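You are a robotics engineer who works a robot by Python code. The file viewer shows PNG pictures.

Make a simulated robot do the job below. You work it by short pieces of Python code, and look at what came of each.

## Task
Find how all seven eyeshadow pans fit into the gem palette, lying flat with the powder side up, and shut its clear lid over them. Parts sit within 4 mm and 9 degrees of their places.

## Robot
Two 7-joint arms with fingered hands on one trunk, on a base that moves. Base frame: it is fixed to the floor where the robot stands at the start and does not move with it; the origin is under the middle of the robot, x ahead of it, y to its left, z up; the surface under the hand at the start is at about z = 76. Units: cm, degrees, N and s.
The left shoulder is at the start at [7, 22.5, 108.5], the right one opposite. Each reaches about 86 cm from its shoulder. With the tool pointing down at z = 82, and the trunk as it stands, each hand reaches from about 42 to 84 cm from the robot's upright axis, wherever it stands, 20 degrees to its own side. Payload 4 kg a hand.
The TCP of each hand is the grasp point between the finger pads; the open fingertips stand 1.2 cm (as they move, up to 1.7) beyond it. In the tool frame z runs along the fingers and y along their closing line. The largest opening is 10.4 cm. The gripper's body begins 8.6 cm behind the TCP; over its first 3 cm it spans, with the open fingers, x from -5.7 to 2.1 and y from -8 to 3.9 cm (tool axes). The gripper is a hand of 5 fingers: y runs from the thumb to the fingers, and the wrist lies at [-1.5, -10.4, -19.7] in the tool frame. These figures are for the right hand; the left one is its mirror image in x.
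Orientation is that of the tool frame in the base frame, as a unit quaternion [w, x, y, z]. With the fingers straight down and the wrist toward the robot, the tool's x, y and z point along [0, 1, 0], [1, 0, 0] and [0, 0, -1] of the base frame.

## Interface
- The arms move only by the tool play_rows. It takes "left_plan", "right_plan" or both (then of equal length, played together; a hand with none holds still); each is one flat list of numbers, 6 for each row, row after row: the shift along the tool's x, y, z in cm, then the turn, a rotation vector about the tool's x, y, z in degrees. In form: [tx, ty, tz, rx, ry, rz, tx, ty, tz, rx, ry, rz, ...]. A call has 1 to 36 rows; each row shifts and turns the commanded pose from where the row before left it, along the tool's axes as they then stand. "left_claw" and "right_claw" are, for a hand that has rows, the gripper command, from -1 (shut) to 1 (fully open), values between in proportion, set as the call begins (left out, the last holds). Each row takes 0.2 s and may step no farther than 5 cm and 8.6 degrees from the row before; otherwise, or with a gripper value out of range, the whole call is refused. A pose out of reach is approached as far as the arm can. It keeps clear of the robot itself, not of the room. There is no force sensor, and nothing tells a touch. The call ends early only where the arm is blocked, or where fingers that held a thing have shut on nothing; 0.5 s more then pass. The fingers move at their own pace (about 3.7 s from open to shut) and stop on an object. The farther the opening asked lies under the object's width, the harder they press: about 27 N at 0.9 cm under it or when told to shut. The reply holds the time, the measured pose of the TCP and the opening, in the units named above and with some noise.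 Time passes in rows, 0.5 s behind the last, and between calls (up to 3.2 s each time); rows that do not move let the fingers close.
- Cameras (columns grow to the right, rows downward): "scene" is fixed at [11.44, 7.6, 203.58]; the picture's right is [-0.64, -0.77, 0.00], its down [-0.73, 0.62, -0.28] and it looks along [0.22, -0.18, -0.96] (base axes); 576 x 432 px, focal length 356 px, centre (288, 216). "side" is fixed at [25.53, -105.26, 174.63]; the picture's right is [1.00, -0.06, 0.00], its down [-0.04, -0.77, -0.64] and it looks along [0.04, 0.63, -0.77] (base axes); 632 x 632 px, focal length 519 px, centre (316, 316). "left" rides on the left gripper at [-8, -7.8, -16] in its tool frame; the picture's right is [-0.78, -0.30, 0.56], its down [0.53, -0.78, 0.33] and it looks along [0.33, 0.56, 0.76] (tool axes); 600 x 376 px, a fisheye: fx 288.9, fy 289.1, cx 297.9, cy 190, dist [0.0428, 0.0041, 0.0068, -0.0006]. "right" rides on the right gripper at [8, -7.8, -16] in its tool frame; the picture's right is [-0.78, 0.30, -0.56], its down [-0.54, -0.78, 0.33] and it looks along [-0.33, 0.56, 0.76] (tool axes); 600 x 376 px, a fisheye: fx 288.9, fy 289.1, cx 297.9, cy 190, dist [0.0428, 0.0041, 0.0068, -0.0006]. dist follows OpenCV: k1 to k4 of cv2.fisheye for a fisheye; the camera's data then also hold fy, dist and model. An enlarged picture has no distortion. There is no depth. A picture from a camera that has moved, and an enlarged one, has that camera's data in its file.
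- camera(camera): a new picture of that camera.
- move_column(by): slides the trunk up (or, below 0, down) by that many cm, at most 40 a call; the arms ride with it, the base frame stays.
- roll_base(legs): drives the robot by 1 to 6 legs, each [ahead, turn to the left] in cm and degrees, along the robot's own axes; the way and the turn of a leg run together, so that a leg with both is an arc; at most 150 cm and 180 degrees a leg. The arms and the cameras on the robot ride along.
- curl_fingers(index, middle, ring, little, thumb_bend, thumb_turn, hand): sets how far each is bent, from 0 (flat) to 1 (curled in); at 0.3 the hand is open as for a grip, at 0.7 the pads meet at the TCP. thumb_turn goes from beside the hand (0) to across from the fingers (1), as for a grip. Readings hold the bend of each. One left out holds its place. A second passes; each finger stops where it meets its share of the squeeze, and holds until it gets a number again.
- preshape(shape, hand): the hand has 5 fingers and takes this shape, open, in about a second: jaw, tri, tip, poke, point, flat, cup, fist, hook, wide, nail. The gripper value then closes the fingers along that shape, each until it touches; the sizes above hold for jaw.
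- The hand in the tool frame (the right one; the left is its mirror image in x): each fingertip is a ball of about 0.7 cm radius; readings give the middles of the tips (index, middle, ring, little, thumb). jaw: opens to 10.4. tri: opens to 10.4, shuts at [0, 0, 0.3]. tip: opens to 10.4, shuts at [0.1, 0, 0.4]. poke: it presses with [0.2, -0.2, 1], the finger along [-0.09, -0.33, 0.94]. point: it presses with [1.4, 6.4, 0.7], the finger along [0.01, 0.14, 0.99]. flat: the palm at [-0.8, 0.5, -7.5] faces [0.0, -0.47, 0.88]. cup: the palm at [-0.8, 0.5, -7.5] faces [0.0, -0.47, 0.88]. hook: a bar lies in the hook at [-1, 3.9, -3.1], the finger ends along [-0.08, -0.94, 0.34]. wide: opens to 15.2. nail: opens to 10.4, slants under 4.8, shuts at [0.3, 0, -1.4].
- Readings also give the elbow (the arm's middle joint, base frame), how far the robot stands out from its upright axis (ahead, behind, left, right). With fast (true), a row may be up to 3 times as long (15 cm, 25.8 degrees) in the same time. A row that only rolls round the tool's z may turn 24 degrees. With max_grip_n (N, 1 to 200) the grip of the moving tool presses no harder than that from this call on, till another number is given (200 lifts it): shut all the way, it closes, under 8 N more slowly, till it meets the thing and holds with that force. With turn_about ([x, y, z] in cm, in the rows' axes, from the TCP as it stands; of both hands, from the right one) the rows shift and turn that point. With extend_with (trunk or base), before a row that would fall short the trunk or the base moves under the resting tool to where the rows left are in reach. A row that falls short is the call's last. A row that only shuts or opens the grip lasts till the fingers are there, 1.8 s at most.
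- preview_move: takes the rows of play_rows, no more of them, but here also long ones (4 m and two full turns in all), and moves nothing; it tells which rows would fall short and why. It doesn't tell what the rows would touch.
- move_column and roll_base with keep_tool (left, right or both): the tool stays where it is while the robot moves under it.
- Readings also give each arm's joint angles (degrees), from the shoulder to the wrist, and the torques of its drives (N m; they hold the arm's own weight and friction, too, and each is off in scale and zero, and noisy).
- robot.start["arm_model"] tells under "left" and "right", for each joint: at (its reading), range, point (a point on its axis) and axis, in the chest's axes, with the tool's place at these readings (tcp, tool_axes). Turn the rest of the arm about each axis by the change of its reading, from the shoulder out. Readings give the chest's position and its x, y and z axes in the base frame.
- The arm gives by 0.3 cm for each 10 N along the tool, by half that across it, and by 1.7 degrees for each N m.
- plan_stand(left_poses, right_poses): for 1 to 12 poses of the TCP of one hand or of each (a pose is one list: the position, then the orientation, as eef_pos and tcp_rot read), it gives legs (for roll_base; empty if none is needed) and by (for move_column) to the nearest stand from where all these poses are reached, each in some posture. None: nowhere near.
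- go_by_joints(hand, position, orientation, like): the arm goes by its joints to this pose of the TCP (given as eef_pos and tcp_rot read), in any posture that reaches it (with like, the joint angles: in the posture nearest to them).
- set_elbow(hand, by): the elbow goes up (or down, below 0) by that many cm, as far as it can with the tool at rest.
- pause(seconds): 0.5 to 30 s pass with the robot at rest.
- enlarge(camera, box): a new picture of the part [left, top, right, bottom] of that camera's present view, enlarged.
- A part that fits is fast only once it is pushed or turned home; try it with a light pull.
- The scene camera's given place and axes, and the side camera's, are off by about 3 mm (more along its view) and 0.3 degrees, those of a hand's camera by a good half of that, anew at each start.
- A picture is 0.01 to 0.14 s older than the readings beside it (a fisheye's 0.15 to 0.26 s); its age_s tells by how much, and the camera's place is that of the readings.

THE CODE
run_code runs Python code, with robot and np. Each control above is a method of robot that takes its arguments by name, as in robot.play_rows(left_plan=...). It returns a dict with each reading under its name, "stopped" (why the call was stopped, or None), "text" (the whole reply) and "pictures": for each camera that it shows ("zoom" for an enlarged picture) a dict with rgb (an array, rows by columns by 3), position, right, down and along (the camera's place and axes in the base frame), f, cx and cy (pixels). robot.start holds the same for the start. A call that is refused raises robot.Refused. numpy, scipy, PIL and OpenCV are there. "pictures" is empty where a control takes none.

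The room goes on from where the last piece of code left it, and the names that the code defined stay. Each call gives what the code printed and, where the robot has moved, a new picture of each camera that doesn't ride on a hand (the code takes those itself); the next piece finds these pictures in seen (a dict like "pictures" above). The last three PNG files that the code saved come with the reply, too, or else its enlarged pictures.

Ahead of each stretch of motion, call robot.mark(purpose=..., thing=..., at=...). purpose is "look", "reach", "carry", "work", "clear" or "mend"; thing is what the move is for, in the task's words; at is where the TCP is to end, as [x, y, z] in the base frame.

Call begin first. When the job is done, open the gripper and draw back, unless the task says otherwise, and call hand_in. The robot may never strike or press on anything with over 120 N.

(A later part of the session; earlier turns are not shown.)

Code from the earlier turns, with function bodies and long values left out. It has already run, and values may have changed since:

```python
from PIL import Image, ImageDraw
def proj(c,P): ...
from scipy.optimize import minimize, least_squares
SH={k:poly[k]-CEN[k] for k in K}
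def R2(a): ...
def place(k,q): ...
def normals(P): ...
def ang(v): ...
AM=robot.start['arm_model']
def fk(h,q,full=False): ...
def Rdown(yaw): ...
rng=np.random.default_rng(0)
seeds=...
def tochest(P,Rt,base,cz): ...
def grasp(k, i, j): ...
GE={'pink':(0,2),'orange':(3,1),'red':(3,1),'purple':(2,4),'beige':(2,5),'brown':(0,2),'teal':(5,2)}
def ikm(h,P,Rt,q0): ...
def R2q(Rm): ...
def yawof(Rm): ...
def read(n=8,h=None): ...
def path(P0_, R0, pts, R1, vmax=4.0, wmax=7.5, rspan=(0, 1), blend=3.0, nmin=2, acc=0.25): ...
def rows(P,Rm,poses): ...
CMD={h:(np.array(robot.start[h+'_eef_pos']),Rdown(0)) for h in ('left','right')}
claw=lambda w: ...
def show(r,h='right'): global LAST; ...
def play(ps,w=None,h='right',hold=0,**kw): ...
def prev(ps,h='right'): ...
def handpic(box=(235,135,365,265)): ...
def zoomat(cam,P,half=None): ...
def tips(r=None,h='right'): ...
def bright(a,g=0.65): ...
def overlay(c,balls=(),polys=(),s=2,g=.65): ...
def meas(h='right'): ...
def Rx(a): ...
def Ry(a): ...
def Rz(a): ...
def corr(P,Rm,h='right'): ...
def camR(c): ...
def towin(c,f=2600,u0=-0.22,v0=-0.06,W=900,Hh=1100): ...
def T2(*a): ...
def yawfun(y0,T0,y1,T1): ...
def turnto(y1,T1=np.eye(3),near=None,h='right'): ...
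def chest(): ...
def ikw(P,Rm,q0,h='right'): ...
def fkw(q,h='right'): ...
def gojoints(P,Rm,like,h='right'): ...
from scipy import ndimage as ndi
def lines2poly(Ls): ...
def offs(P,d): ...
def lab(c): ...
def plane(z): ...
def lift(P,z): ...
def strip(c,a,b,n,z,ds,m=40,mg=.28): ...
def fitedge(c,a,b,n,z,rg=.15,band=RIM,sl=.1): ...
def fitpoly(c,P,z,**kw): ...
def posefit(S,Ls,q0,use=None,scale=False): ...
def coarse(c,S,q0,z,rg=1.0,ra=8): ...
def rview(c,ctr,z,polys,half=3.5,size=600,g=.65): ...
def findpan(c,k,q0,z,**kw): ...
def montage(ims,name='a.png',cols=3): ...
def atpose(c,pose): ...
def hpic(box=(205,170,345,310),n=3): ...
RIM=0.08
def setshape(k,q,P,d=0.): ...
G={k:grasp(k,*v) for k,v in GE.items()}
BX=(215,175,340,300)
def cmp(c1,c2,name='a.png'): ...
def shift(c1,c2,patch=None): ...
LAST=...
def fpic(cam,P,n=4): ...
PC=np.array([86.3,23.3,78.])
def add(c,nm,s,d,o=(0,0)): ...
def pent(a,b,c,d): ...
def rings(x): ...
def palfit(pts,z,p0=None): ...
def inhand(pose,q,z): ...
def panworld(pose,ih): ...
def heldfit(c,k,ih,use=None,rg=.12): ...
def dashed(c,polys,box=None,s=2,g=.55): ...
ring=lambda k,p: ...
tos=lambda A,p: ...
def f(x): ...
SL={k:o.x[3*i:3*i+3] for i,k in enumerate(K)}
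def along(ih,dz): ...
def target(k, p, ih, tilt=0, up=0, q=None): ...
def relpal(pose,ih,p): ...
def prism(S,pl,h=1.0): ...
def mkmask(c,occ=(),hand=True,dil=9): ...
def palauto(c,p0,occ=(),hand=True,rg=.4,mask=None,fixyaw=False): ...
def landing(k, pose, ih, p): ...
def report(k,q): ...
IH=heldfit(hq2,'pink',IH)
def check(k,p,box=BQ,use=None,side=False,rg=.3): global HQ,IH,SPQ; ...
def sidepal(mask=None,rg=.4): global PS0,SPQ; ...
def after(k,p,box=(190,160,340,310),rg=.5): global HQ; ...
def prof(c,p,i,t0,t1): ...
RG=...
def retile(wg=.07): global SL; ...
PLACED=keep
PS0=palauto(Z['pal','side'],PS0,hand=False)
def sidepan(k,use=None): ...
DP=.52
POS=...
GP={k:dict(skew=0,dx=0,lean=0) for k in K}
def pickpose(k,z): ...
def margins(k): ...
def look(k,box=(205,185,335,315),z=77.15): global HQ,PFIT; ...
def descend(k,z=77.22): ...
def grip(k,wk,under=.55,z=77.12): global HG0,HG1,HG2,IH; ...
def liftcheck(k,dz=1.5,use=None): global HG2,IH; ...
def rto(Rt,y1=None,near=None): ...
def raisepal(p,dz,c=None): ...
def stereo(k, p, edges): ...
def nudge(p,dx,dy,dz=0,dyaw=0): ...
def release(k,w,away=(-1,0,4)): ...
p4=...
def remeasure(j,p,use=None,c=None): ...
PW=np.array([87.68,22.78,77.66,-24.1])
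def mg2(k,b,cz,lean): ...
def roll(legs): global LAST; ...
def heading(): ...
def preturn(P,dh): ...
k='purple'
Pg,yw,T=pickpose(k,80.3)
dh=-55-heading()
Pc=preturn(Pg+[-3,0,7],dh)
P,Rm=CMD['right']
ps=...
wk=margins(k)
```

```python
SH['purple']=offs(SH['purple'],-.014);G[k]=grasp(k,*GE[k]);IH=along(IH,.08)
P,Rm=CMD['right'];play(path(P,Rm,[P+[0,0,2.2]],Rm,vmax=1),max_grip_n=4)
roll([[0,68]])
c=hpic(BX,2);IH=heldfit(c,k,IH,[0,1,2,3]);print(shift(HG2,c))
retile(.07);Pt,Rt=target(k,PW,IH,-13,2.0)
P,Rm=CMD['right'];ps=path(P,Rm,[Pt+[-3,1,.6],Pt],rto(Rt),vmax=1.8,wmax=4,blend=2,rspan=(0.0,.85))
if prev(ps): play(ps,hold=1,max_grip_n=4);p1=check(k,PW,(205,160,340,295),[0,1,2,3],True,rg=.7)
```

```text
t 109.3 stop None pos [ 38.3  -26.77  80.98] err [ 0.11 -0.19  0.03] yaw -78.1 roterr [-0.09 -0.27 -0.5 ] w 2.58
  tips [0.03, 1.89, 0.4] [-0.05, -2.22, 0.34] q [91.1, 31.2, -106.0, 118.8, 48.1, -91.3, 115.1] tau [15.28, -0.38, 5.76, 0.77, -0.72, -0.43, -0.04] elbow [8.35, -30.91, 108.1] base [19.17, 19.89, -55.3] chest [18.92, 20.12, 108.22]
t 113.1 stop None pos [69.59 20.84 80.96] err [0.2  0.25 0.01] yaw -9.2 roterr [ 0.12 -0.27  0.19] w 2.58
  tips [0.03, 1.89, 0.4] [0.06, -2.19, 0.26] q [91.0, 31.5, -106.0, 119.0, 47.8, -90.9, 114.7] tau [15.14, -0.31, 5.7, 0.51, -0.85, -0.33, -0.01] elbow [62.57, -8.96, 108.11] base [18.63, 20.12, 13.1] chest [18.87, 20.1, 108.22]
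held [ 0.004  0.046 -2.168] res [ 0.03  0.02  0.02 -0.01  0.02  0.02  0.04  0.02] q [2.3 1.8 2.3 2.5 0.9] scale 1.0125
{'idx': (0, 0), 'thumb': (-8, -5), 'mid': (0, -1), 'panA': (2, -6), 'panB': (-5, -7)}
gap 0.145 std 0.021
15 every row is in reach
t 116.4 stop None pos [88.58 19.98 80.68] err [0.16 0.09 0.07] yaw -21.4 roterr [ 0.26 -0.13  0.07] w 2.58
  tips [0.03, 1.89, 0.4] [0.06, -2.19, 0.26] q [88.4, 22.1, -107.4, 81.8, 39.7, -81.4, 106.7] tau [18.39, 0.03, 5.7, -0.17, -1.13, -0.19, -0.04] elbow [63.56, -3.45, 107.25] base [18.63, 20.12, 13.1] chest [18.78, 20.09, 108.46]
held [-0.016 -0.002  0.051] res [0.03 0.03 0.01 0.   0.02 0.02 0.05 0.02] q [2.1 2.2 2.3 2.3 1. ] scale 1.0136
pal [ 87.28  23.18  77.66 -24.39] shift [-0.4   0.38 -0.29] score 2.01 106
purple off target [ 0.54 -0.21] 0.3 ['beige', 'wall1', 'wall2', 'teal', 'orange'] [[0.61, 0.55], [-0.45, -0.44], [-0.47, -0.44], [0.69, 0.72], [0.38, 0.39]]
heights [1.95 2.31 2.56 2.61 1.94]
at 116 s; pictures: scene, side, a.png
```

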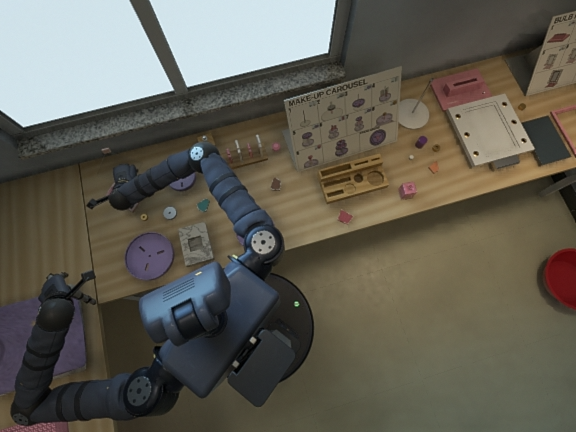

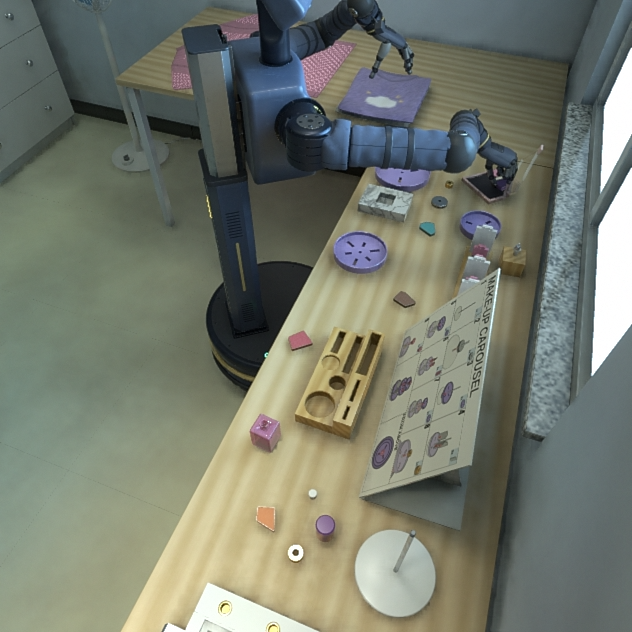

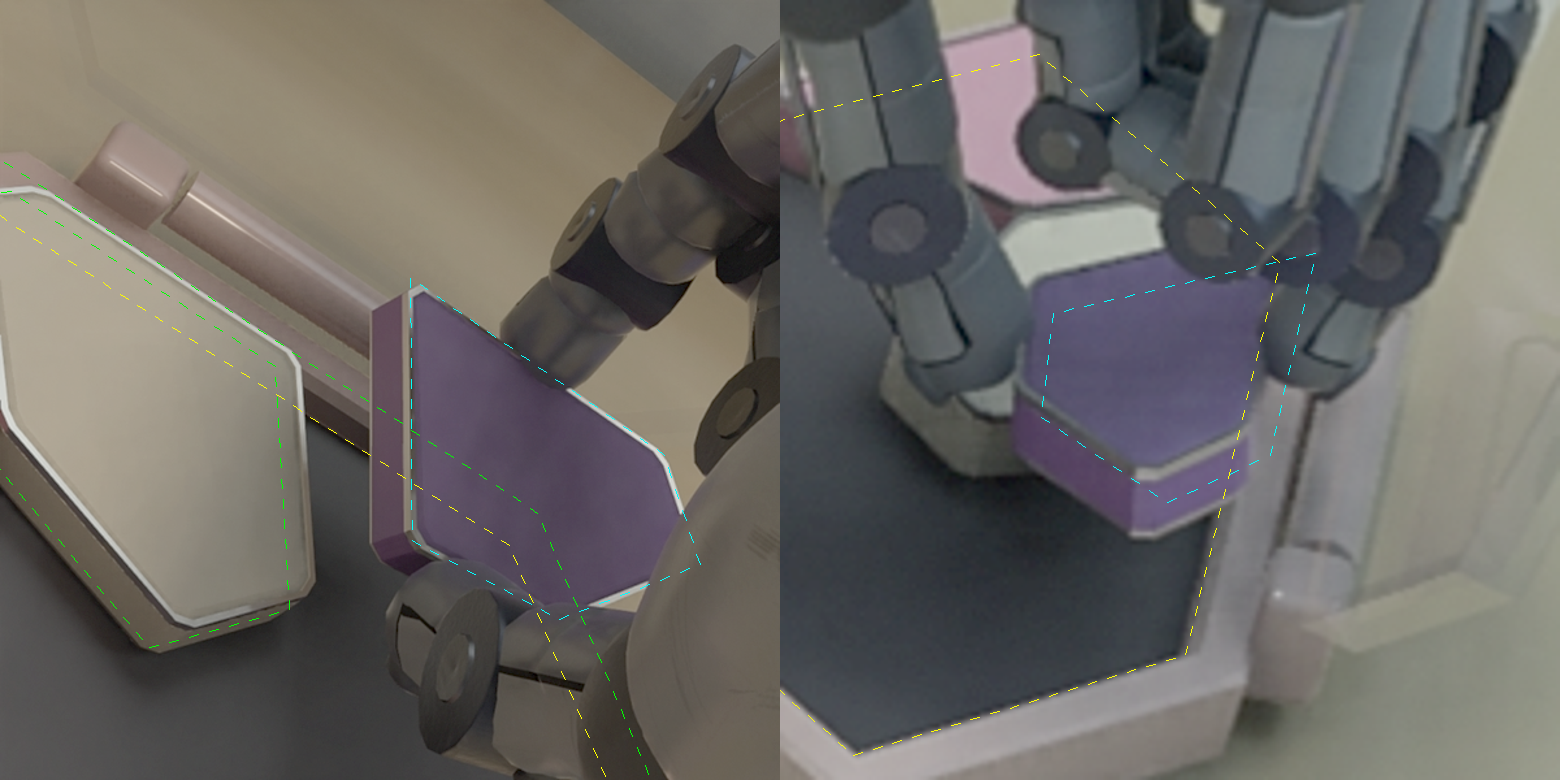

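```python
def toW(q,p): return np.r_[p[:2]+R2(p[3])@q[:2],q[2]+p[3]]
def palref(c,p,refs,occ=(),rg=.5,rim=()):
    z=p[2]+1-DP;j=list(refs)[0];q=coarse(c,SH[j],toW(PLACED[j],p),z,rg=rg,ra=0);p=p.copy();p[:2]+=q[:2]-toW(PLACED[j],p)[:2]
    m=mkmask(c,occ,dil=15)
    for r_ in (.12,.05):
        E=[]
        items=[(place(j,PLACED[j]),i,z,RIM,j) for j,es in refs.items() for i in (es or range(len(SH[j])))]+[(RG[kk][:,:2],i,p[2]+RG[kk][0,2],0,kk) for kk,i in rim]
        for A0,i,zz,band,nm in items:
            A=A0@R2(p[3]).T+p[:2];a,b=A[i],A[(i+1)%len(A)];t=np.linspace(0,1,60);uv=proj(c,lift(a+(b-a)*t[:,None],zz))
            ok=(uv>8).all(1)&(uv<np.array(m.shape[::-1])-8).all(1);ok[ok]=m[uv[ok,1].astype(int),uv[ok,0].astype(int)]==0
            lb,nl=ndi.label(ok)
            if not nl: continue
            tt=t[lb==np.bincount(lb)[1:].argmax()+1];L=(tt[-1]-tt[0])*np.linalg.norm(b-a)
            if L<.9: continue
            a2,b2,v=fitedge(c,a+(b-a)*tt[0],a+(b-a)*tt[-1],normals(A)[i],zz,rg=r_ if band else .06,band=band,sl=.04);E.append((A0,i,np.array([.8*a2+.2*b2,.2*a2+.8*b2]),nm))
        def f(x):
            o=[]
            for A0,i,X,_ in E: A=A0@R2(x[2]).T+x[:2];o+=list((X-A[i])@normals(A)[i])
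            return np.r_[o,(x[2]-PW[3])*.01]
        o=least_squares(f,p[[0,1,3]],loss='soft_l1',f_scale=.02);p=np.r_[o.x[:2],p[2],o.x[2]]
    print('pal',p.round(2),[(e[3][:3]+str(e[1]),round(float(r.mean()),2)) for e,r in zip(E,o.fun[:-1].reshape(-1,2))]);return p
def check(k,p,refs,box=(175,150,345,320),use=None,side=None,rg=.5,rim=(),new=True,s=1.1):
    global IH,HQ,SPQ
    if new: HQ=hpic(box)
    IH=heldfit(HQ,k,IH,use);pl=panworld(HQ['pose'],IH)
    p=palref(HQ,p,refs,[prism(SH[k],pl)],rg,rim);q,hts=landing(k,HQ['pose'],IH,p);report(k,q);print('heights',hts.round(2))
    A=lift(SH[k],pl);oth=[lift(place(j,toW(qq,p)),p[2]+1-DP) for j,qq in PLACED.items()]
    ims=[dashed(HQ,[A,ring('it',p)]+oth,None,s)]
    if side is not None:
        if new: SPQ=fpic('side',PC,2)
        B=(A-p[:3])@Rz(p[3])@Rz(PS0[3]).T+PS0[:3];u=proj(SPQ,B.mean(0)).astype(int)
        ims.append(dashed(SPQ,[B,ring('it',PS0)],(u[0]-82,u[1]-72,u[0]+83,u[1]+93),s*600/165))
        if side: stereo(k,p,side)
    montage(ims,cols=2);return p
SH['purple']=offs(SH['purple'],.012);UE=[0,1,2,3];SE=[(0,0,1),(1,0,1)];RF={'beige':None}
p1=check(k,PW,RF,use=UE,side=SE)
```

```text
held [0.009 0.01  0.153] res [ 0.01  0.01  0.01 -0.01  0.01  0.01  0.02  0.  ] q [2.  2.  2.2 2.2 0.9] scale 1.0053
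pal [ 87.53  22.79  77.66 -24.09] [('bei0', -0.0), ('bei1', -0.01), ('bei2', -0.0), ('bei3', -0.01), ('bei5', -0.01)]
purple off target [0.14 0.05] 0.2 ['beige', 'wall1', 'wall2', 'teal', 'orange'] [[0.19, 0.14], [0.01, 0.01], [-0.07, -0.05], [0.29, 0.32], [0.26, 0.28]]
heights [1.95 2.31 2.56 2.61 1.93]
stereo dz [(np.float64(-0.21), np.float64(-16.5)), (np.float64(-0.06), np.float64(-26.5))]
at 116 s; pictures: a.png
```

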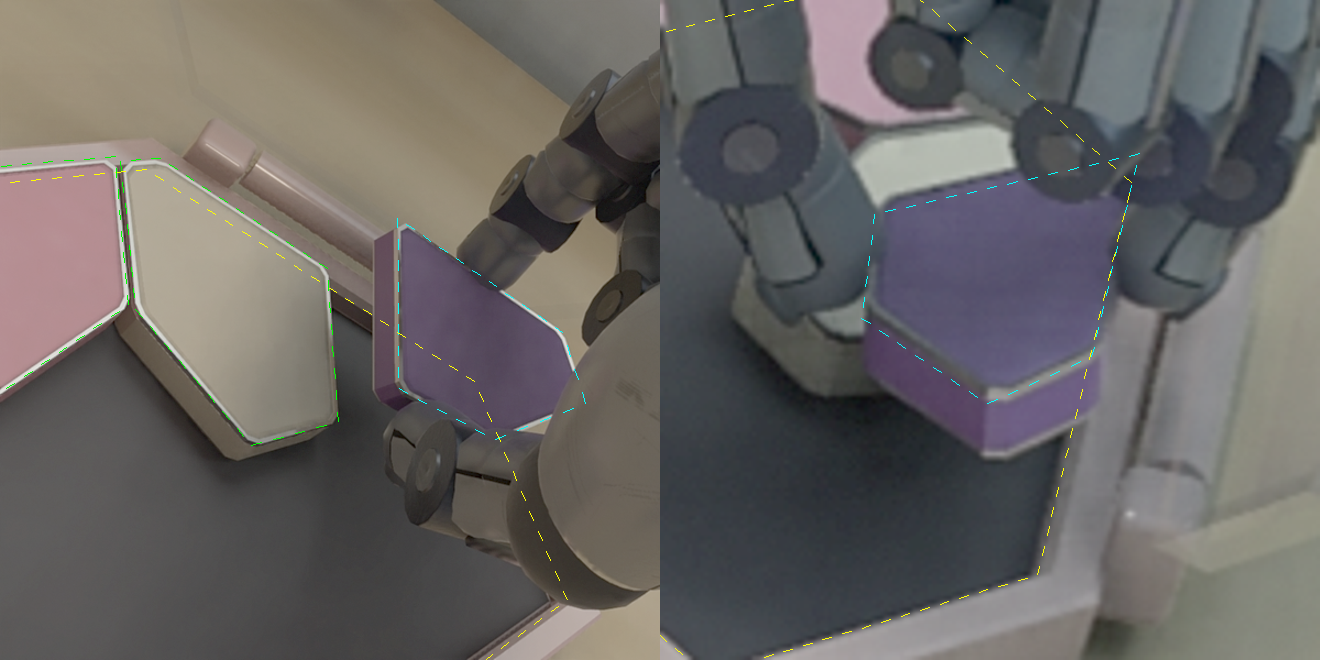

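```python
p1=check(k,raisepal(p1,-.12),RF,use=UE,side=SE,new=False,rg=.1)
def lower(k,p,tilt,up):
    Pt,Rt=target(k,p,IH,tilt,up);P,Rm=CMD['right'];print('to',Pt.round(2))
    play(path(P,Rm,[Pt+[0,0,(P[2]-Pt[2])*.65],Pt],Rt,vmax=.45,rspan=(0,.5),blend=.4),hold=1)
lower(k,p1,-13,.45)
p2=check(k,p1,RF,use=UE,side=SE)
```

```text
held [ 0.002 -0.001  0.052] res [ 0.01  0.01  0.01 -0.01  0.01  0.01  0.01  0.  ] q [2.  2.  2.2 2.2 0.9] scale 1.0045
pal [ 87.58  22.72  77.54 -24.01] [('bei0', 0.01), ('bei1', 0.0), ('bei2', 0.01), ('bei3', 0.02), ('bei5', 0.01)]
purple off target [0.06 0.09] 0.2 ['beige', 'wall1', 'wall2', 'teal', 'orange'] [[0.12, 0.07], [0.1, 0.1], [0.01, 0.03], [0.21, 0.24], [0.22, 0.25]]
heights [2.07 2.43 2.69 2.73 2.05]
stereo dz [(np.float64(-0.09), np.float64(-16.5)), (np.float64(0.06), np.float64(-26.4))]
to [88.34 19.83 78.94]
t 117.9 stop None pos [88.54 20.01 78.95] err [0.2  0.18 0.01] yaw -21.3 roterr [ 0.34 -0.08  0.31] w 2.58
  tips [0.03, 1.89, 0.4] [0.06, -2.19, 0.26] q [87.5, 21.4, -109.1, 80.9, 39.1, -80.2, 108.3] tau [19.35, -0.5, 5.63, -0.22, -0.97, -0.38, -0.05] elbow [63.35, -3.39, 106.09] base [18.63, 20.12, 13.1] chest [18.89, 20.17, 108.18]
held [-0.002 -0.001 -0.159] res [ 0.01  0.01  0.01 -0.01  0.01  0.02  0.02  0.  ] q [2.2 2.1 2.3 2.2 1. ] scale 1.006
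pal [ 87.49  22.73  77.54 -24.39] [('bei0', 0.0), ('bei1', 0.02), ('bei3', 0.03), ('bei5', 0.01)]
purple off target [0.11 0.05] 0.2 ['beige', 'wall1', 'wall2', 'teal', 'orange'] [[0.18, 0.12], [0.03, 0.03], [-0.04, -0.03], [0.26, 0.29], [0.24, 0.26]]
heights [0.4  0.76 1.02 1.06 0.39]
stereo dz [(np.float64(0.03), np.float64(-16.1)), (np.float64(0.02), np.float64(-27.6))]
at 118 s; pictures: scene, side, a.png
```

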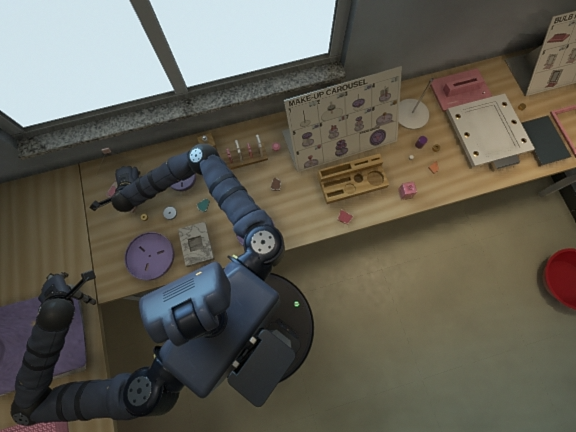

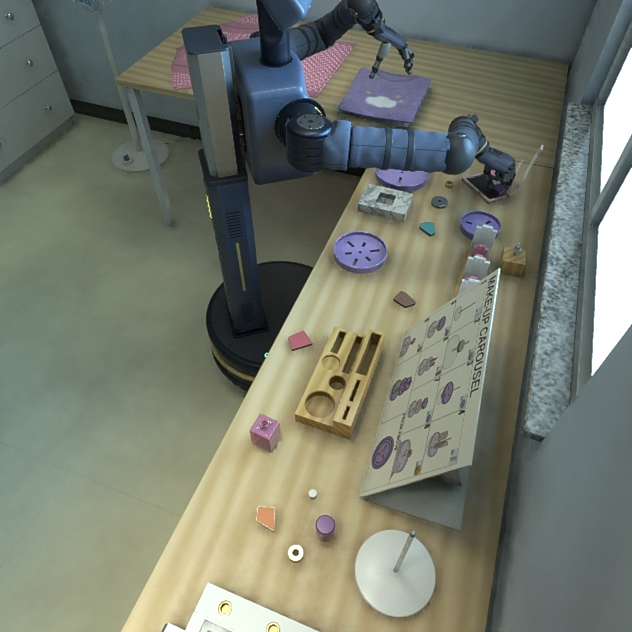

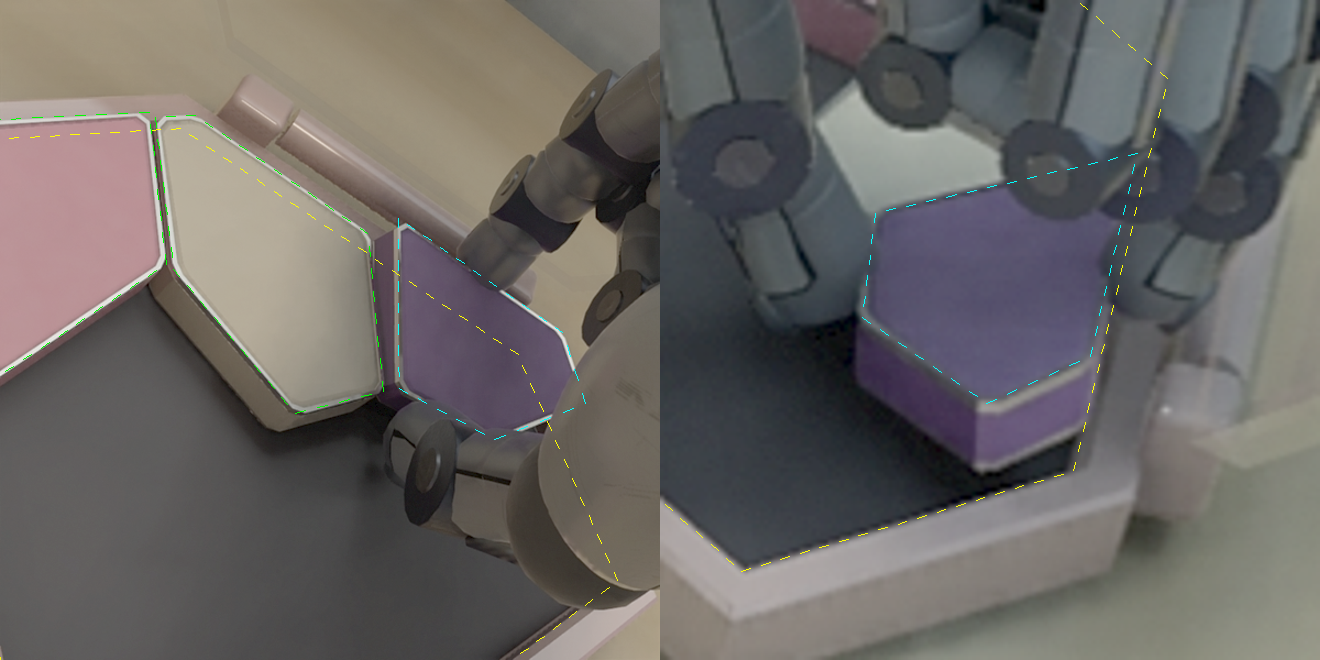

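```python
def after(k,p,refs,box=(150,150,345,345),rim=(),use=None,s=1.1):
    global HQ,SPQ
    HQ=hpic(box);p=palref(HQ,p,refs,(),.4,rim)
    z=p[2]+1-DP;q,P_=findpan(HQ,k,toW(SL[k],p),z,rg=.5,ra=6)
    if use is not None: Ls,v=fitpoly(HQ,place(k,q),z,rg=.06,sl=.08);q,_=posefit(SH[k],Ls,q,use)
    ql=np.r_[R2(-p[3])@(q[:2]-p[:2]),q[2]-p[3]];report(k,ql);PLACED[k]=ql
    SPQ=fpic('side',PC,2)
    montage([dashed(HQ,[lift(place(k,q),z),ring('it',p)],None,s),dashed(SPQ,[lift(place(k,toW(ql,PS0)),PS0[2]+1-DP),ring('ot',PS0)],(135,150,475,490),600*s/340)],cols=2);return p
release(k,3.3,(-1.5,.5,4));p4=after(k,p2,{'beige':None,'pink':None})
```

```text
t 120.7 stop None pos [87.01 20.52 83.03] err [0.17 0.19 0.09] yaw -21.3 roterr [ 0.34 -0.08  0.31] w 3.3
  tips [-0.01, 2.46, 0.47] [-0.01, -2.49, 0.26] q [90.9, 22.9, -106.4, 86.4, 41.3, -85.3, 107.1] tau [18.6, -0.45, 5.76, 0.05, -0.95, -0.37, -0.06] elbow [63.47, -4.24, 108.16] base [18.63, 20.12, 13.1] chest [18.88, 20.15, 108.19]
pal [ 87.43  22.74  77.54 -24.33] [('bei0', 0.0), ('bei1', 0.02), ('bei2', 0.05), ('bei3', 0.04), ('bei5', 0.01), ('pin0', 0.0), ('pin1', 0.01), ('pin2', 0.02), ('pin3', 0.0)]
purple [88.36 19.5  55.95] res 0.148 q [0.7 2.7 3.3 3.5 3.5] area 11.09 [2.88 1.42 4.38 3.32 1.78] [142.7  86.  134.8  64.5 111.9]
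purple off target [-0.01  0.03] 0.1 ['beige', 'wall1', 'wall2', 'teal', 'orange'] [[0.14, 0.09], [0.11, 0.1], [0.08, 0.09], [0.14, 0.17], [0.13, 0.16]]
at 121 s; pictures: scene, side, a.png
```

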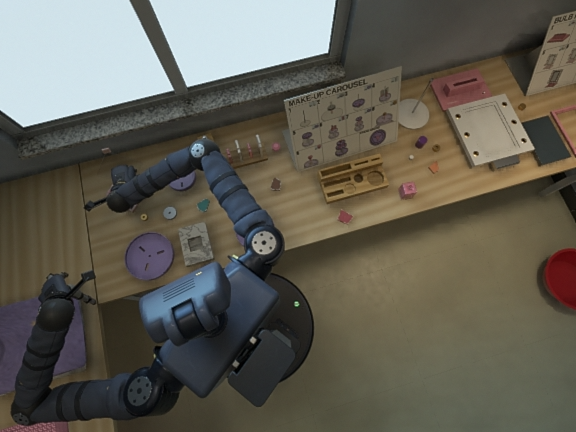

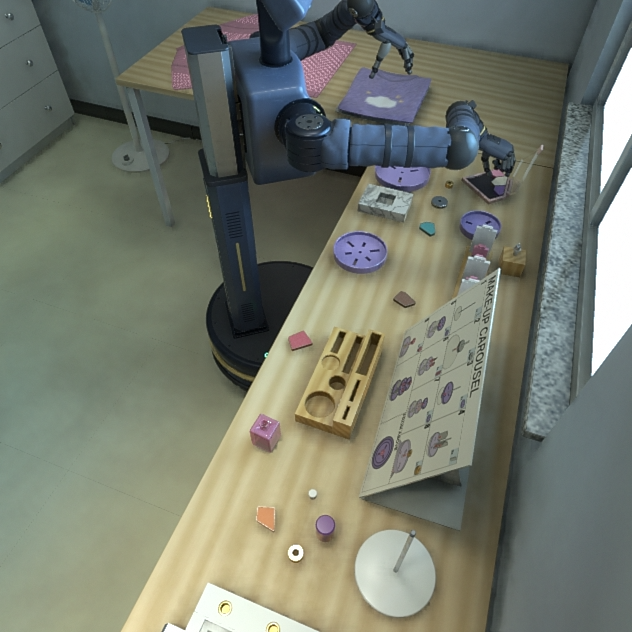

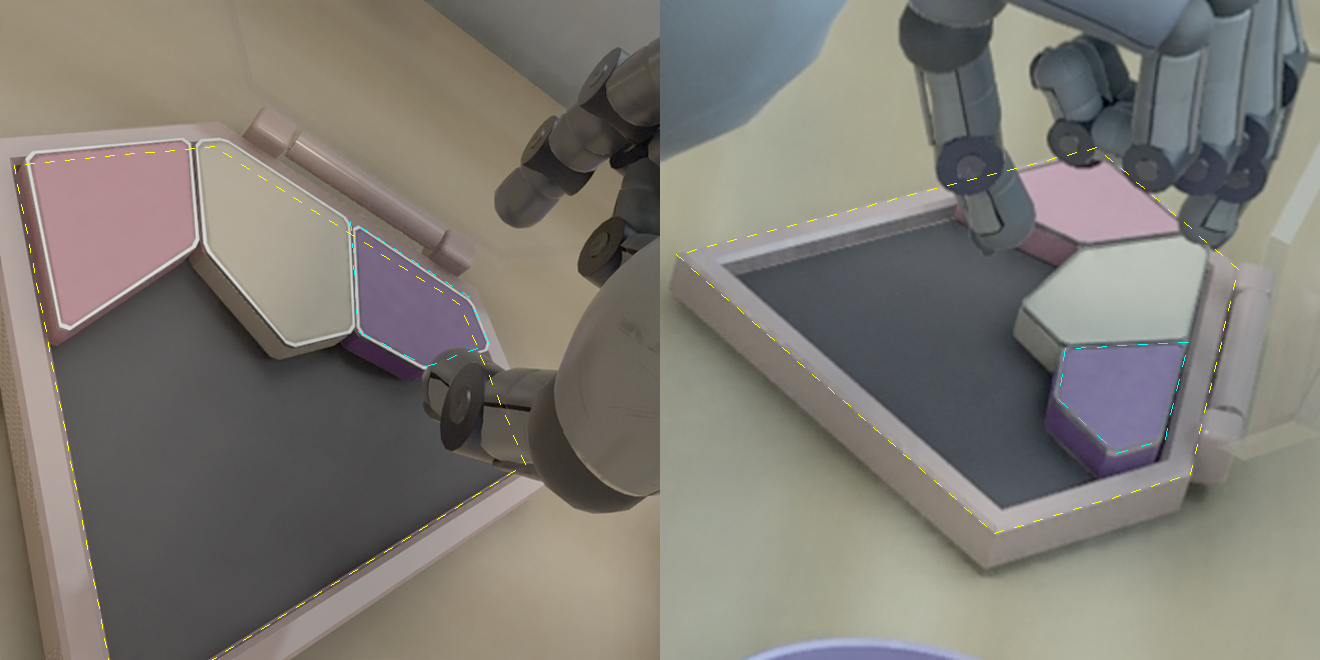

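```python
def survey(c,p,uses,zs=(-.2,-.1,0,.1,.2)):
    best=None
    for dz in zs:
        pz=raisepal(p,dz,c);occ=[prism(place(j,toW(qq,pz)),pz[2]+1-DP,.5) for j,qq in PLACED.items()]
        pz=palauto(c,pz,occ,rg=.12);o={j:remeasure(j,pz,u,c) for j,u in uses.items()} if dz==0 else None
        if dz==0: best=o
    return best
pz=raisepal(p4,.1);o=survey(HQ,pz,{'pink':None,'beige':None,'purple':[1,2,3,4]},(-.15,0,.15))
ms=np.zeros((632,632),np.uint8);ms[:300,250:470]=1
occ=[prism(place(j,toW(qq,PS0)),PS0[2]+1-DP,.5) for j,qq in PLACED.items()]
ps_=palauto(SPQ,PS0,occ,hand=False,mask=ms,rg=.15)
RIM=.12;o2={j:remeasure(j,ps_,None,SPQ) for j in ('beige','purple')};RIM=.08
k='brown';GP[k]=dict(skew=0,dx=0,lean=18);wk=margins(k);Pg,yw,T=pickpose(k,80.3)
P,Rm=CMD['right']
ps=path(P,Rm,[[68,8,85],Pg+[2,5,3],Pg],turnto(yw,T),vmax=3.5,rspan=(.1,.97),wmax=8.2,acc=.2,blend=8);prev(ps)
Image.new('RGB',(8,8)).save('a.png')
```

```text
pal [ 87.42  22.7   77.49 -24.48] shift [-0.03 -0.   -0.15] score 2.00 976
pal [ 87.41  22.74  77.64 -24.34] shift [ 0.01 -0.06 -0.  ] score 2.10 949
pink moved [-0.04  0.02  0.06] res 0.007
beige moved [-0.03  0.02  0.05] res 0.022
purple moved [-0.07  0.02 -0.47] res 0.046
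pal [ 87.41  22.79  77.79 -24.33] shift [ 0.08 -0.1   0.  ] score 1.84 1023
pal [ 87.24  23.1   77.83 -24.12] shift [ 0.01 -0.01 -0.06] score 2.20 1215
beige moved [-0.04  0.02  0.23] res 0.093
purple moved [-0.08  0.01 -0.86] res 0.039
brown contacts [[1.9, 1.89, 2.3], [2.91, 1.17, 2.31]]
22 right hand would fall short: row 11, 12, 13, 14, 15, 16, 17, 18, 19 (row 11: joint 6, 7 at its end (1 is at the shoulder); short by 1.5 cm and 4.0 degrees; another posture of the arm reaches the last pose; with extend_with the robot looks for a place from which the rows are in reach)
at 121 s; pictures: scene, side, a.png
```

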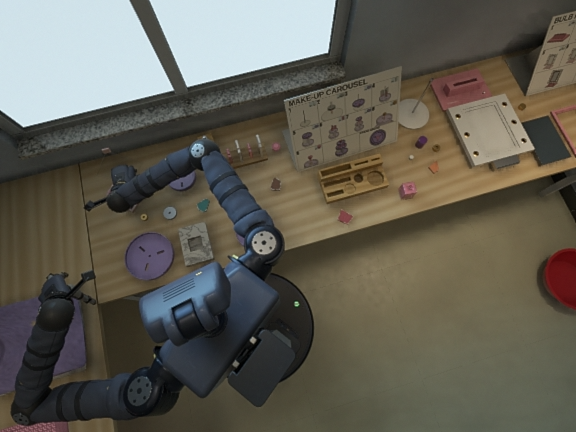

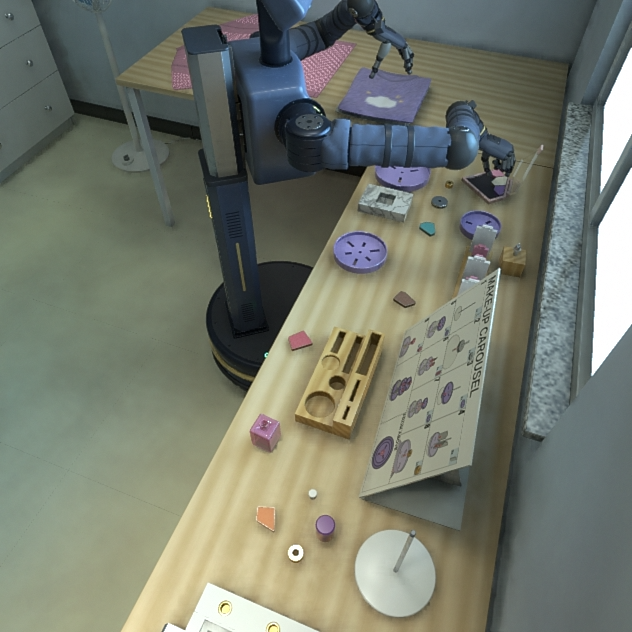

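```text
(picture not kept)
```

```python
PLACED.update(o);PW=np.array([87.45,22.74,77.6,-24.3])
robot.mark(purpose='reach',thing='brown eyeshadow pan',at=[float(Pg[0]),float(Pg[1]),77.2])
r=robot.move_column(by=10);CMD={h:(CMD[h][0]+[0,0,10],CMD[h][1]) for h in CMD};show(r)
def simpath(ps,b,cz,q0):
    q=np.array(q0,float);o=[]
    for P,Rm in ps: q,m=ikm('right',*tochest(P,Rm,b,cz),q);o.append(round(m))
    return o,q.round()
P,Rm=CMD['right']
ps=path(P,Rm,[[66,2,87],Pg+[2,3,3],Pg],turnto(yw,T),vmax=3.5,rspan=(.35,1),wmax=8.2,acc=.2,blend=8);prev(ps)
for hd_ in (13,0,-12): print(hd_,simpath(ps,(18.8,20.1,hd_),118.3,LAST['right_joint angles']))
```

```text
t 122.5 stop None pos [87.16 20.46 93.  ] err [0.32 0.13 0.06] yaw -21.2 roterr [ 0.33 -0.06  0.4 ] w 3.3
  tips [-0.01, 2.46, 0.47] [-0.01, -2.49, 0.26] q [91.3, 22.7, -107.3, 86.2, 41.8, -84.7, 107.5] tau [18.77, -0.17, 5.95, 0.0, -0.91, -0.38, -0.06] elbow [63.43, -3.81, 118.26] base [18.63, 20.12, 13.1] chest [18.82, 20.05, 118.27]
26 every row is in reach
13 ([27, 27, 26, 25, 23, 21, 19, 17, 14, 11, 9, 7, 5, 4, 0, -1, -1, -2, -3, -3, -4, -4, -4, -4, -4, -4], array([ -36.,   53.,   14.,  127.,   31., -115.,  172.]))
0 ([28, 30, 30, 29, 27, 26, 24, 22, 19, 16, 14, 12, 10, 8, 4, 0, -1, -2, -2, -3, -4, -5, -5, -5, -5, -5], array([  -1.,   59.,  -21.,  120.,   35., -115.,  172.]))
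-12 ([10, 12, 15, 19, 24, 29, 28, 26, 23, 21, 18, 16, 14, 12, 10, 4, 0, 0, -1, -3, -3, -4, -5, -5, -5, -5], array([  35.,   52.,  -56.,  110.,   40., -115.,  172.]))
at 122 s; pictures: scene, side
```

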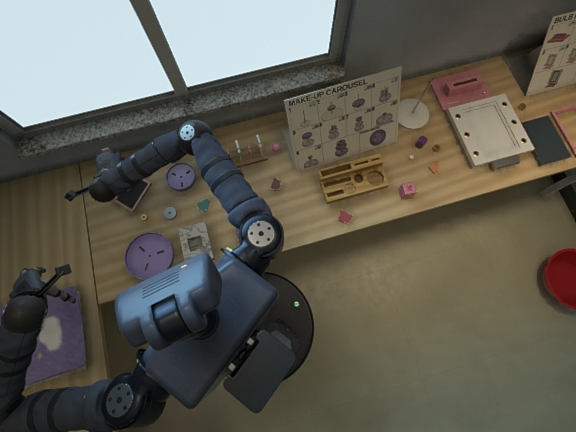

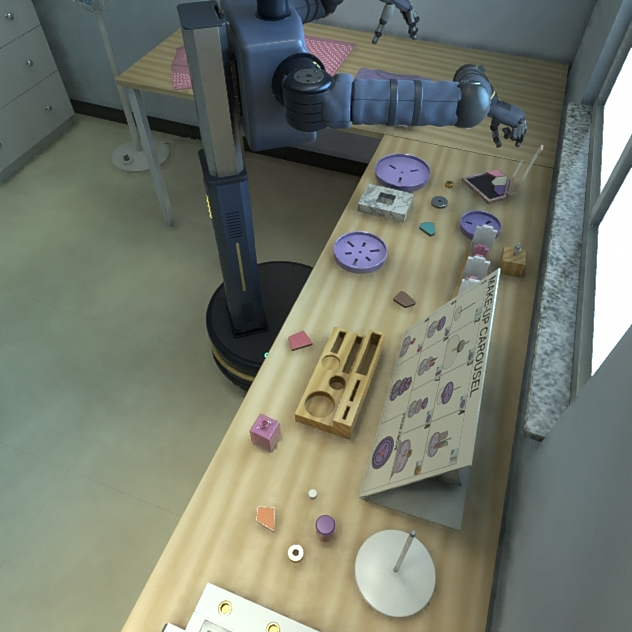

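```python
def allsol(P,Rm,b,cz,n=40):
    rg=np.array(AM['right']['range']);out=[]
    for i in range(n):
        q,m=ikm('right',*tochest(P,Rm,b,cz),rng.uniform(rg[:,0]+10,rg[:,1]-10))
        if m>0 and not any(np.abs(q-x).max()<25 for x,_ in out): out.append((q,m))
    for q,m in out: print('  ',q.round(),round(m),'elbow',(Rz(b[2])@fk('right',q,True)[2][3]+[b[0],b[1],cz]).round())
print(yw,Pg,(Rdown(yw)@T)[:,2])
for hd_ in (13,-12): print(hd_);allsol(Pg-[0,0,3],Rdown(yw)@T,(18.8,20.1,hd_),118.3)
print(robot.preview_move(right_plan=rows(*CMD['right'],ps))['text'])
print('reverse');Tb=np.r_[toW(SL['brown'],PW)[:2],79]
for b,cz in (((19,20,44),118),((19,20,44),108),((27,22,13),118)):
    for lean in (-15,0): print(b,cz,lean);allsol(Tb,Rdown(218)@Rx(8)@Ry(lean),b,cz,15)
```

```text
-142.61296973185185 [ 52.80302165 -21.13798886  80.3       ] [ 0.17708317 -0.25359295 -0.95096381]
13
   [  2. -14.  41. 120. 124. 104. -78.] 9 elbow [32.  7. 86.]
   [ 90. -14. 139. 120.  69.  14. -89.] 8 elbow [ 61.  14. 117.]
   [  89.  -15.  139.  120. -109.  -15.   90.] 8 elbow [ 60.  14. 116.]
   [   2.  -14.   40.  120.  -56. -105.  102.] 9 elbow [32.  7. 86.]
   [  62.   80. -107.  120.   62.  -96. -148.] 19 elbow [ 44. -30. 114.]
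   [  59.   80. -104.  120. -119.   97.   31.] 18 elbow [ 44. -30. 114.]
-12
   [  81.   42. -122.  104. -109.   97.   26.] 18 elbow [ 41. -29. 113.]
   [  9. -15.   9. 104. 119. 108. -71.] 7 elbow [29.  3. 87.]
   [   9.  -15.    9.  104.  -61. -108.  109.] 7 elbow [29.  3. 87.]
every row is in reach
right fingertips at the last pose, as now bent (base frame): [[51.3, -22.6, 79.8], [52.1, -18.9, 84.4], [51.2, -17.3, 84.7], [50.6, -16.3, 84.9], [55.2, -19.6, 79.9]]
reverse
(19, 20, 44) 118 -15
   [ 81.   4. 116.  44.  68.  97. -47.] 18 elbow [ 66.  28. 112.]
   [  80.    4.  113.   44. -109.  -98.  133.] 17 elbow [ 66.  28. 111.]
   [  78.   44. -107.   44.  -63.   94.   -4.] 21 elbow [ 72.  10. 112.]
(19, 20, 44) 118 0
   [  79.   43. -109.   52.  -73.   93.   13.] 22 elbow [ 72.  11. 113.]
   [  76.   44. -101.   52.  101.  -96. -166.] 6 elbow [ 72.  10. 112.]
   [  78.   -5.  106.   52. -110.  -92.  141.] 18 elbow [ 62.  32. 111.]
   [ 81.  -4. 112.  52.  64.  89. -38.] 19 elbow [ 63.  32. 112.]
(19, 20, 44) 108 -15
   [  93.   49. -115.   55.  -58.  100.    2.] 15 elbow [ 73.   7. 108.]
   [  94.    1.  116.   55. -121. -101.  129.] 14 elbow [ 65.  30. 109.]
   [ 95.   2. 120.  55.  55.  99. -50.] 16 elbow [ 65.  30. 110.]
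(19, 20, 44) 108 0
   [  95.   47. -117.   61.  -67.  100.   16.] 15 elbow [ 73.   9. 109.]
   [ 95.  -7. 118.  61.  52.  91. -41.] 16 elbow [ 62.  33. 110.]
   [  92.   -8.  110.   61. -122.  -95.  137.] 15 elbow [ 61.  34. 108.]
(27, 22, 13) 118 -15
   [  76.   -3. -107.   18.  -69.  101.  -10.] 14 elbow [ 69.  12. 109.]
   [  75.  -18.  109.   15. -108. -103.  154.] 5 elbow [ 67.  17. 109.]
   [ 76. -18. 113.  14.  68. 102. -26.] 5 elbow [ 67.  17. 109.]
(27, 22, 13) 118 0
   [  77.   -3. -110.   29.  -76.   99.    7.] 16 elbow [ 69.  12. 110.]
   [  60.  -20.   16.   27.  -32. -114.  165.] 1 elbow [ 64.  19. 104.]
   [  76.   -2. -104.   30.   98. -100. -172.] 0 elbow [ 69.  12. 110.]
at 122 s; pictures: scene, side
```

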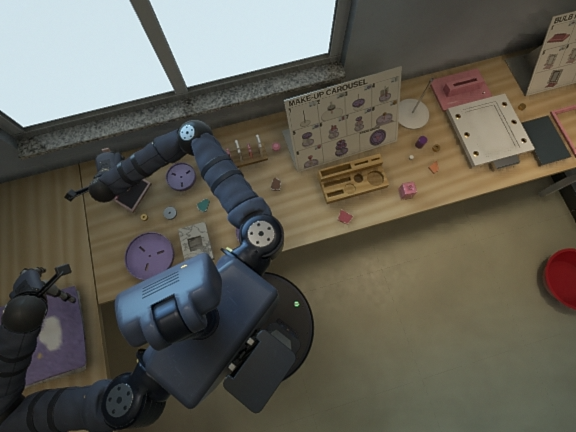

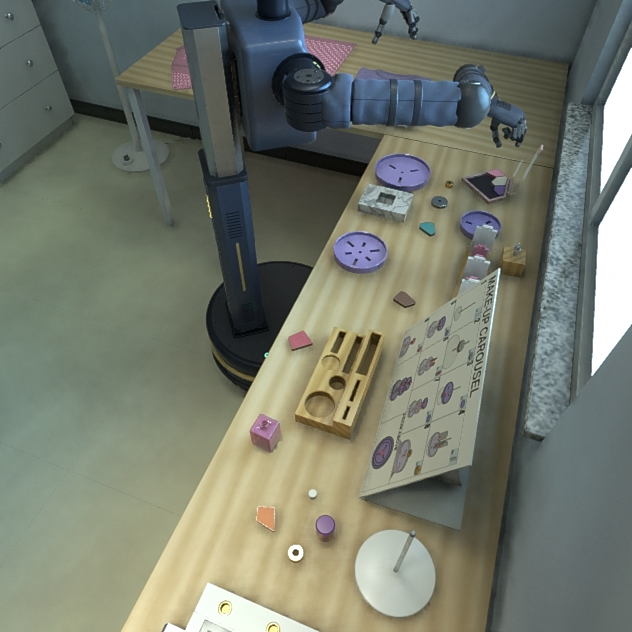

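```python
P,Rm=CMD['right'];res={}
for lean in (-10,0,10,18):
    GP[k]['lean']=lean;Pg,yw,T=pickpose(k,80.3)
    ps=path(P,Rm,[[66,8,89],Pg+[1,4,3],Pg],turnto(yw+360,T),vmax=3.5,rspan=(.03,1),wmax=8.3,acc=.15,blend=8)
    o_,q_=simpath(ps+[(Pg-[0,0,3],ps[-1][1])],(18.8,20.1,13),118.3,LAST['right_joint angles']);print(lean,min(o_),o_[-6:],q_);res[lean]=(min(o_),ps)
lean=max((0,10),key=lambda l:res[l][0]);GP[k]['lean']=lean;ps=res[lean][1];wk=margins(k)
if prev(ps) and res[lean][0]>8: play(ps,w=wk+1.25,hold=1);look(k)
```

```text
-10 -3 [0, -1, -2, -2, -3, -2] [  99.   79. -143.  110.   85.  -85. -172.]
0 1 [11, 6, 3, 1, 1, 1] [  62.   84. -103.  112.   76.  -92. -171.]
10 13 [15, 15, 15, 13, 13, 14] [  62.   82. -105.  117.   68.  -94. -158.]
18 13 [13, 14, 14, 15, 15, 19] [  62.   80. -107.  120.   62.  -96. -148.]
brown contacts [[1.9, 1.89, 2.3], [2.91, 1.17, 2.31]]
35 every row is in reach
t 129.9 stop None pos [ 53.29 -21.06  80.14] err [ 0.46  0.12 -0.16] yaw -142.6 roterr [ 0.35 -0.03  0.05] w 4.47
  tips [-0.02, 3.02, 0.31] [-0.02, -3.13, 0.3] q [86.4, 84.0, -125.6, 120.0, 71.1, -95.5, -159.4] tau [6.09, 0.71, 3.78, 1.4, -0.05, -0.79, -0.06] elbow [42.9, -31.0, 116.47] base [18.63, 20.12, 13.1] chest [18.75, 20.08, 118.13]
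brown [ 52.52 -21.4   -0.86] res 0.093 q [2.2 2.4 1.9 1.6 2.2] area 15.71 [3.84 3.16 4.04 1.43 3.29] [ 91.  116.   77.5 146.2 109.2]
model 14.96 [3.79 3.04 4.08 1.32 3.19] [ 91.4 116.   77.1 145.8 109.8]
at 130 s; pictures: scene, side, a.png
```

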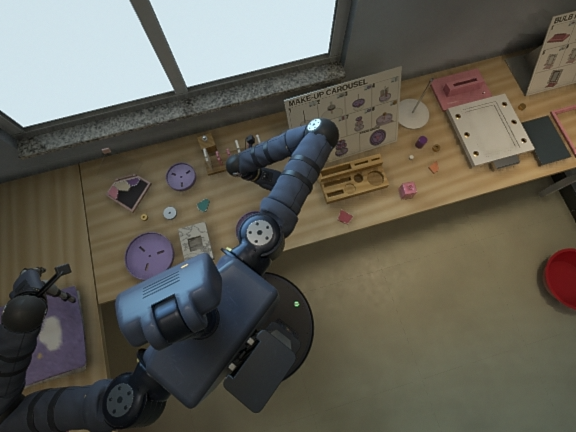

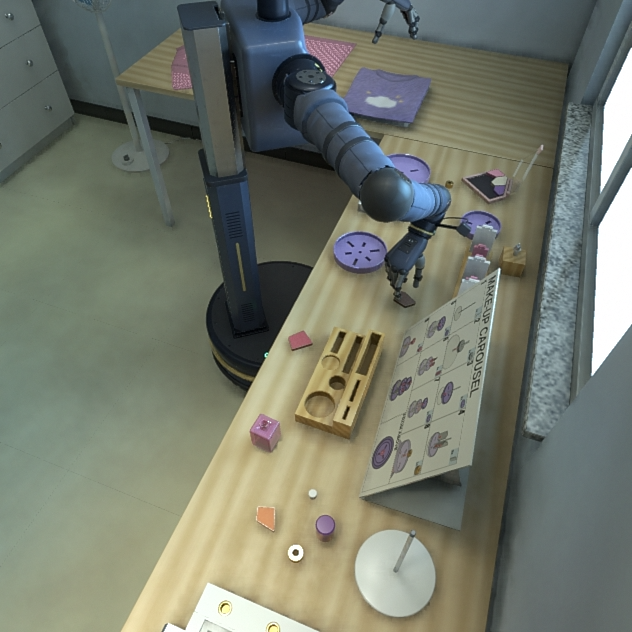

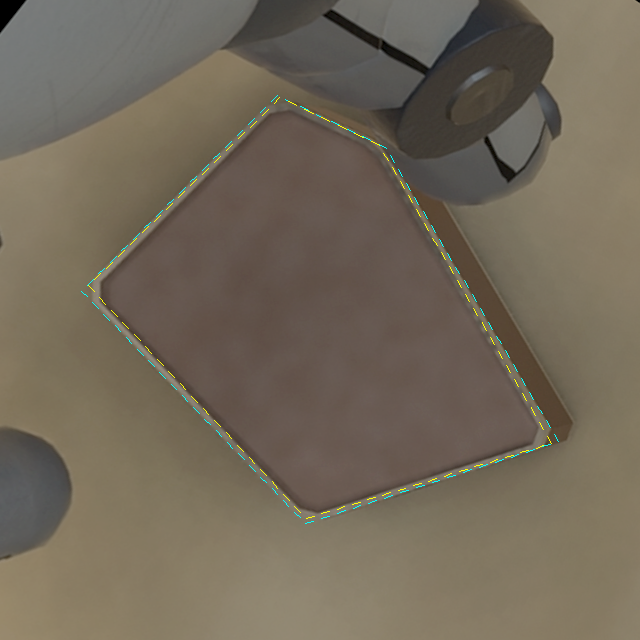

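```python
print((HQ['rawpos']-(HQ['pose'][0]+HQ['pose'][1]@[8,-7.7,-15.9])).round(2))
SH[k]=offs(SH[k],.012);G[k]=grasp(k,*GE[k]);look(k,z=77.4);GP[k]['dx']=.15;wk=margins(k)
descend(k,77.35);c=hpic(BX,2);print((c['rawpos']-(c['pose'][0]+c['pose'][1]@[8,-7.7,-15.9])).round(2))
q,_=findpan(c,k,POS[k],77.25,rg=.5,ra=3);sp=fpic('side',np.r_[POS[k][:2],78],2)
montage([dashed(c,[lift(place(k,q),77.25)],None,1.),dashed(sp,[],(166,166,466,466),2.)])
```

```text
[ 0.29  0.05 -0.25]
brown [ 52.64 -21.4    0.17] res 0.04 q [2.2 2.4 1.9 1.6 2.2] area 15.34 [3.79 3.12 4.   1.41 3.25] [ 91.2 116.   77.4 146.2 109.2]
model 15.14 [3.81 3.07 4.1  1.33 3.21] [ 91.4 116.   77.1 145.8 109.8]
brown contacts [[2.06, 1.75, 2.3], [2.77, 1.32, 2.3]]
t 131.3 stop None pos [ 53.06 -21.36  77.18] err [ 0.39  0.13 -0.17] yaw -142.2 roterr [ 0.43 -0.06  0.25] w 4.49
  tips [-0.02, 3.02, 0.31] [0.03, -3.08, 0.33] q [82.5, 81.1, -127.0, 116.8, 69.5, -90.3, -158.4] tau [6.65, 1.4, 3.35, 1.89, 0.0, -0.73, -0.1] elbow [44.25, -30.52, 116.18] base [18.63, 20.12, 13.1] chest [18.72, 20.08, 118.13]
[ 0.34 -0.06 -0.2 ]
brown [ 52.69 -21.3   -0.23] res 0.103 q [1.4 2.6 2.2 1.  0.6] area 14.79 [3.8  3.05 4.03 1.22 3.23] [ 88.5 116.2  77.3 145.1 112.9]
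at 131 s; pictures: scene, side, a.png
```

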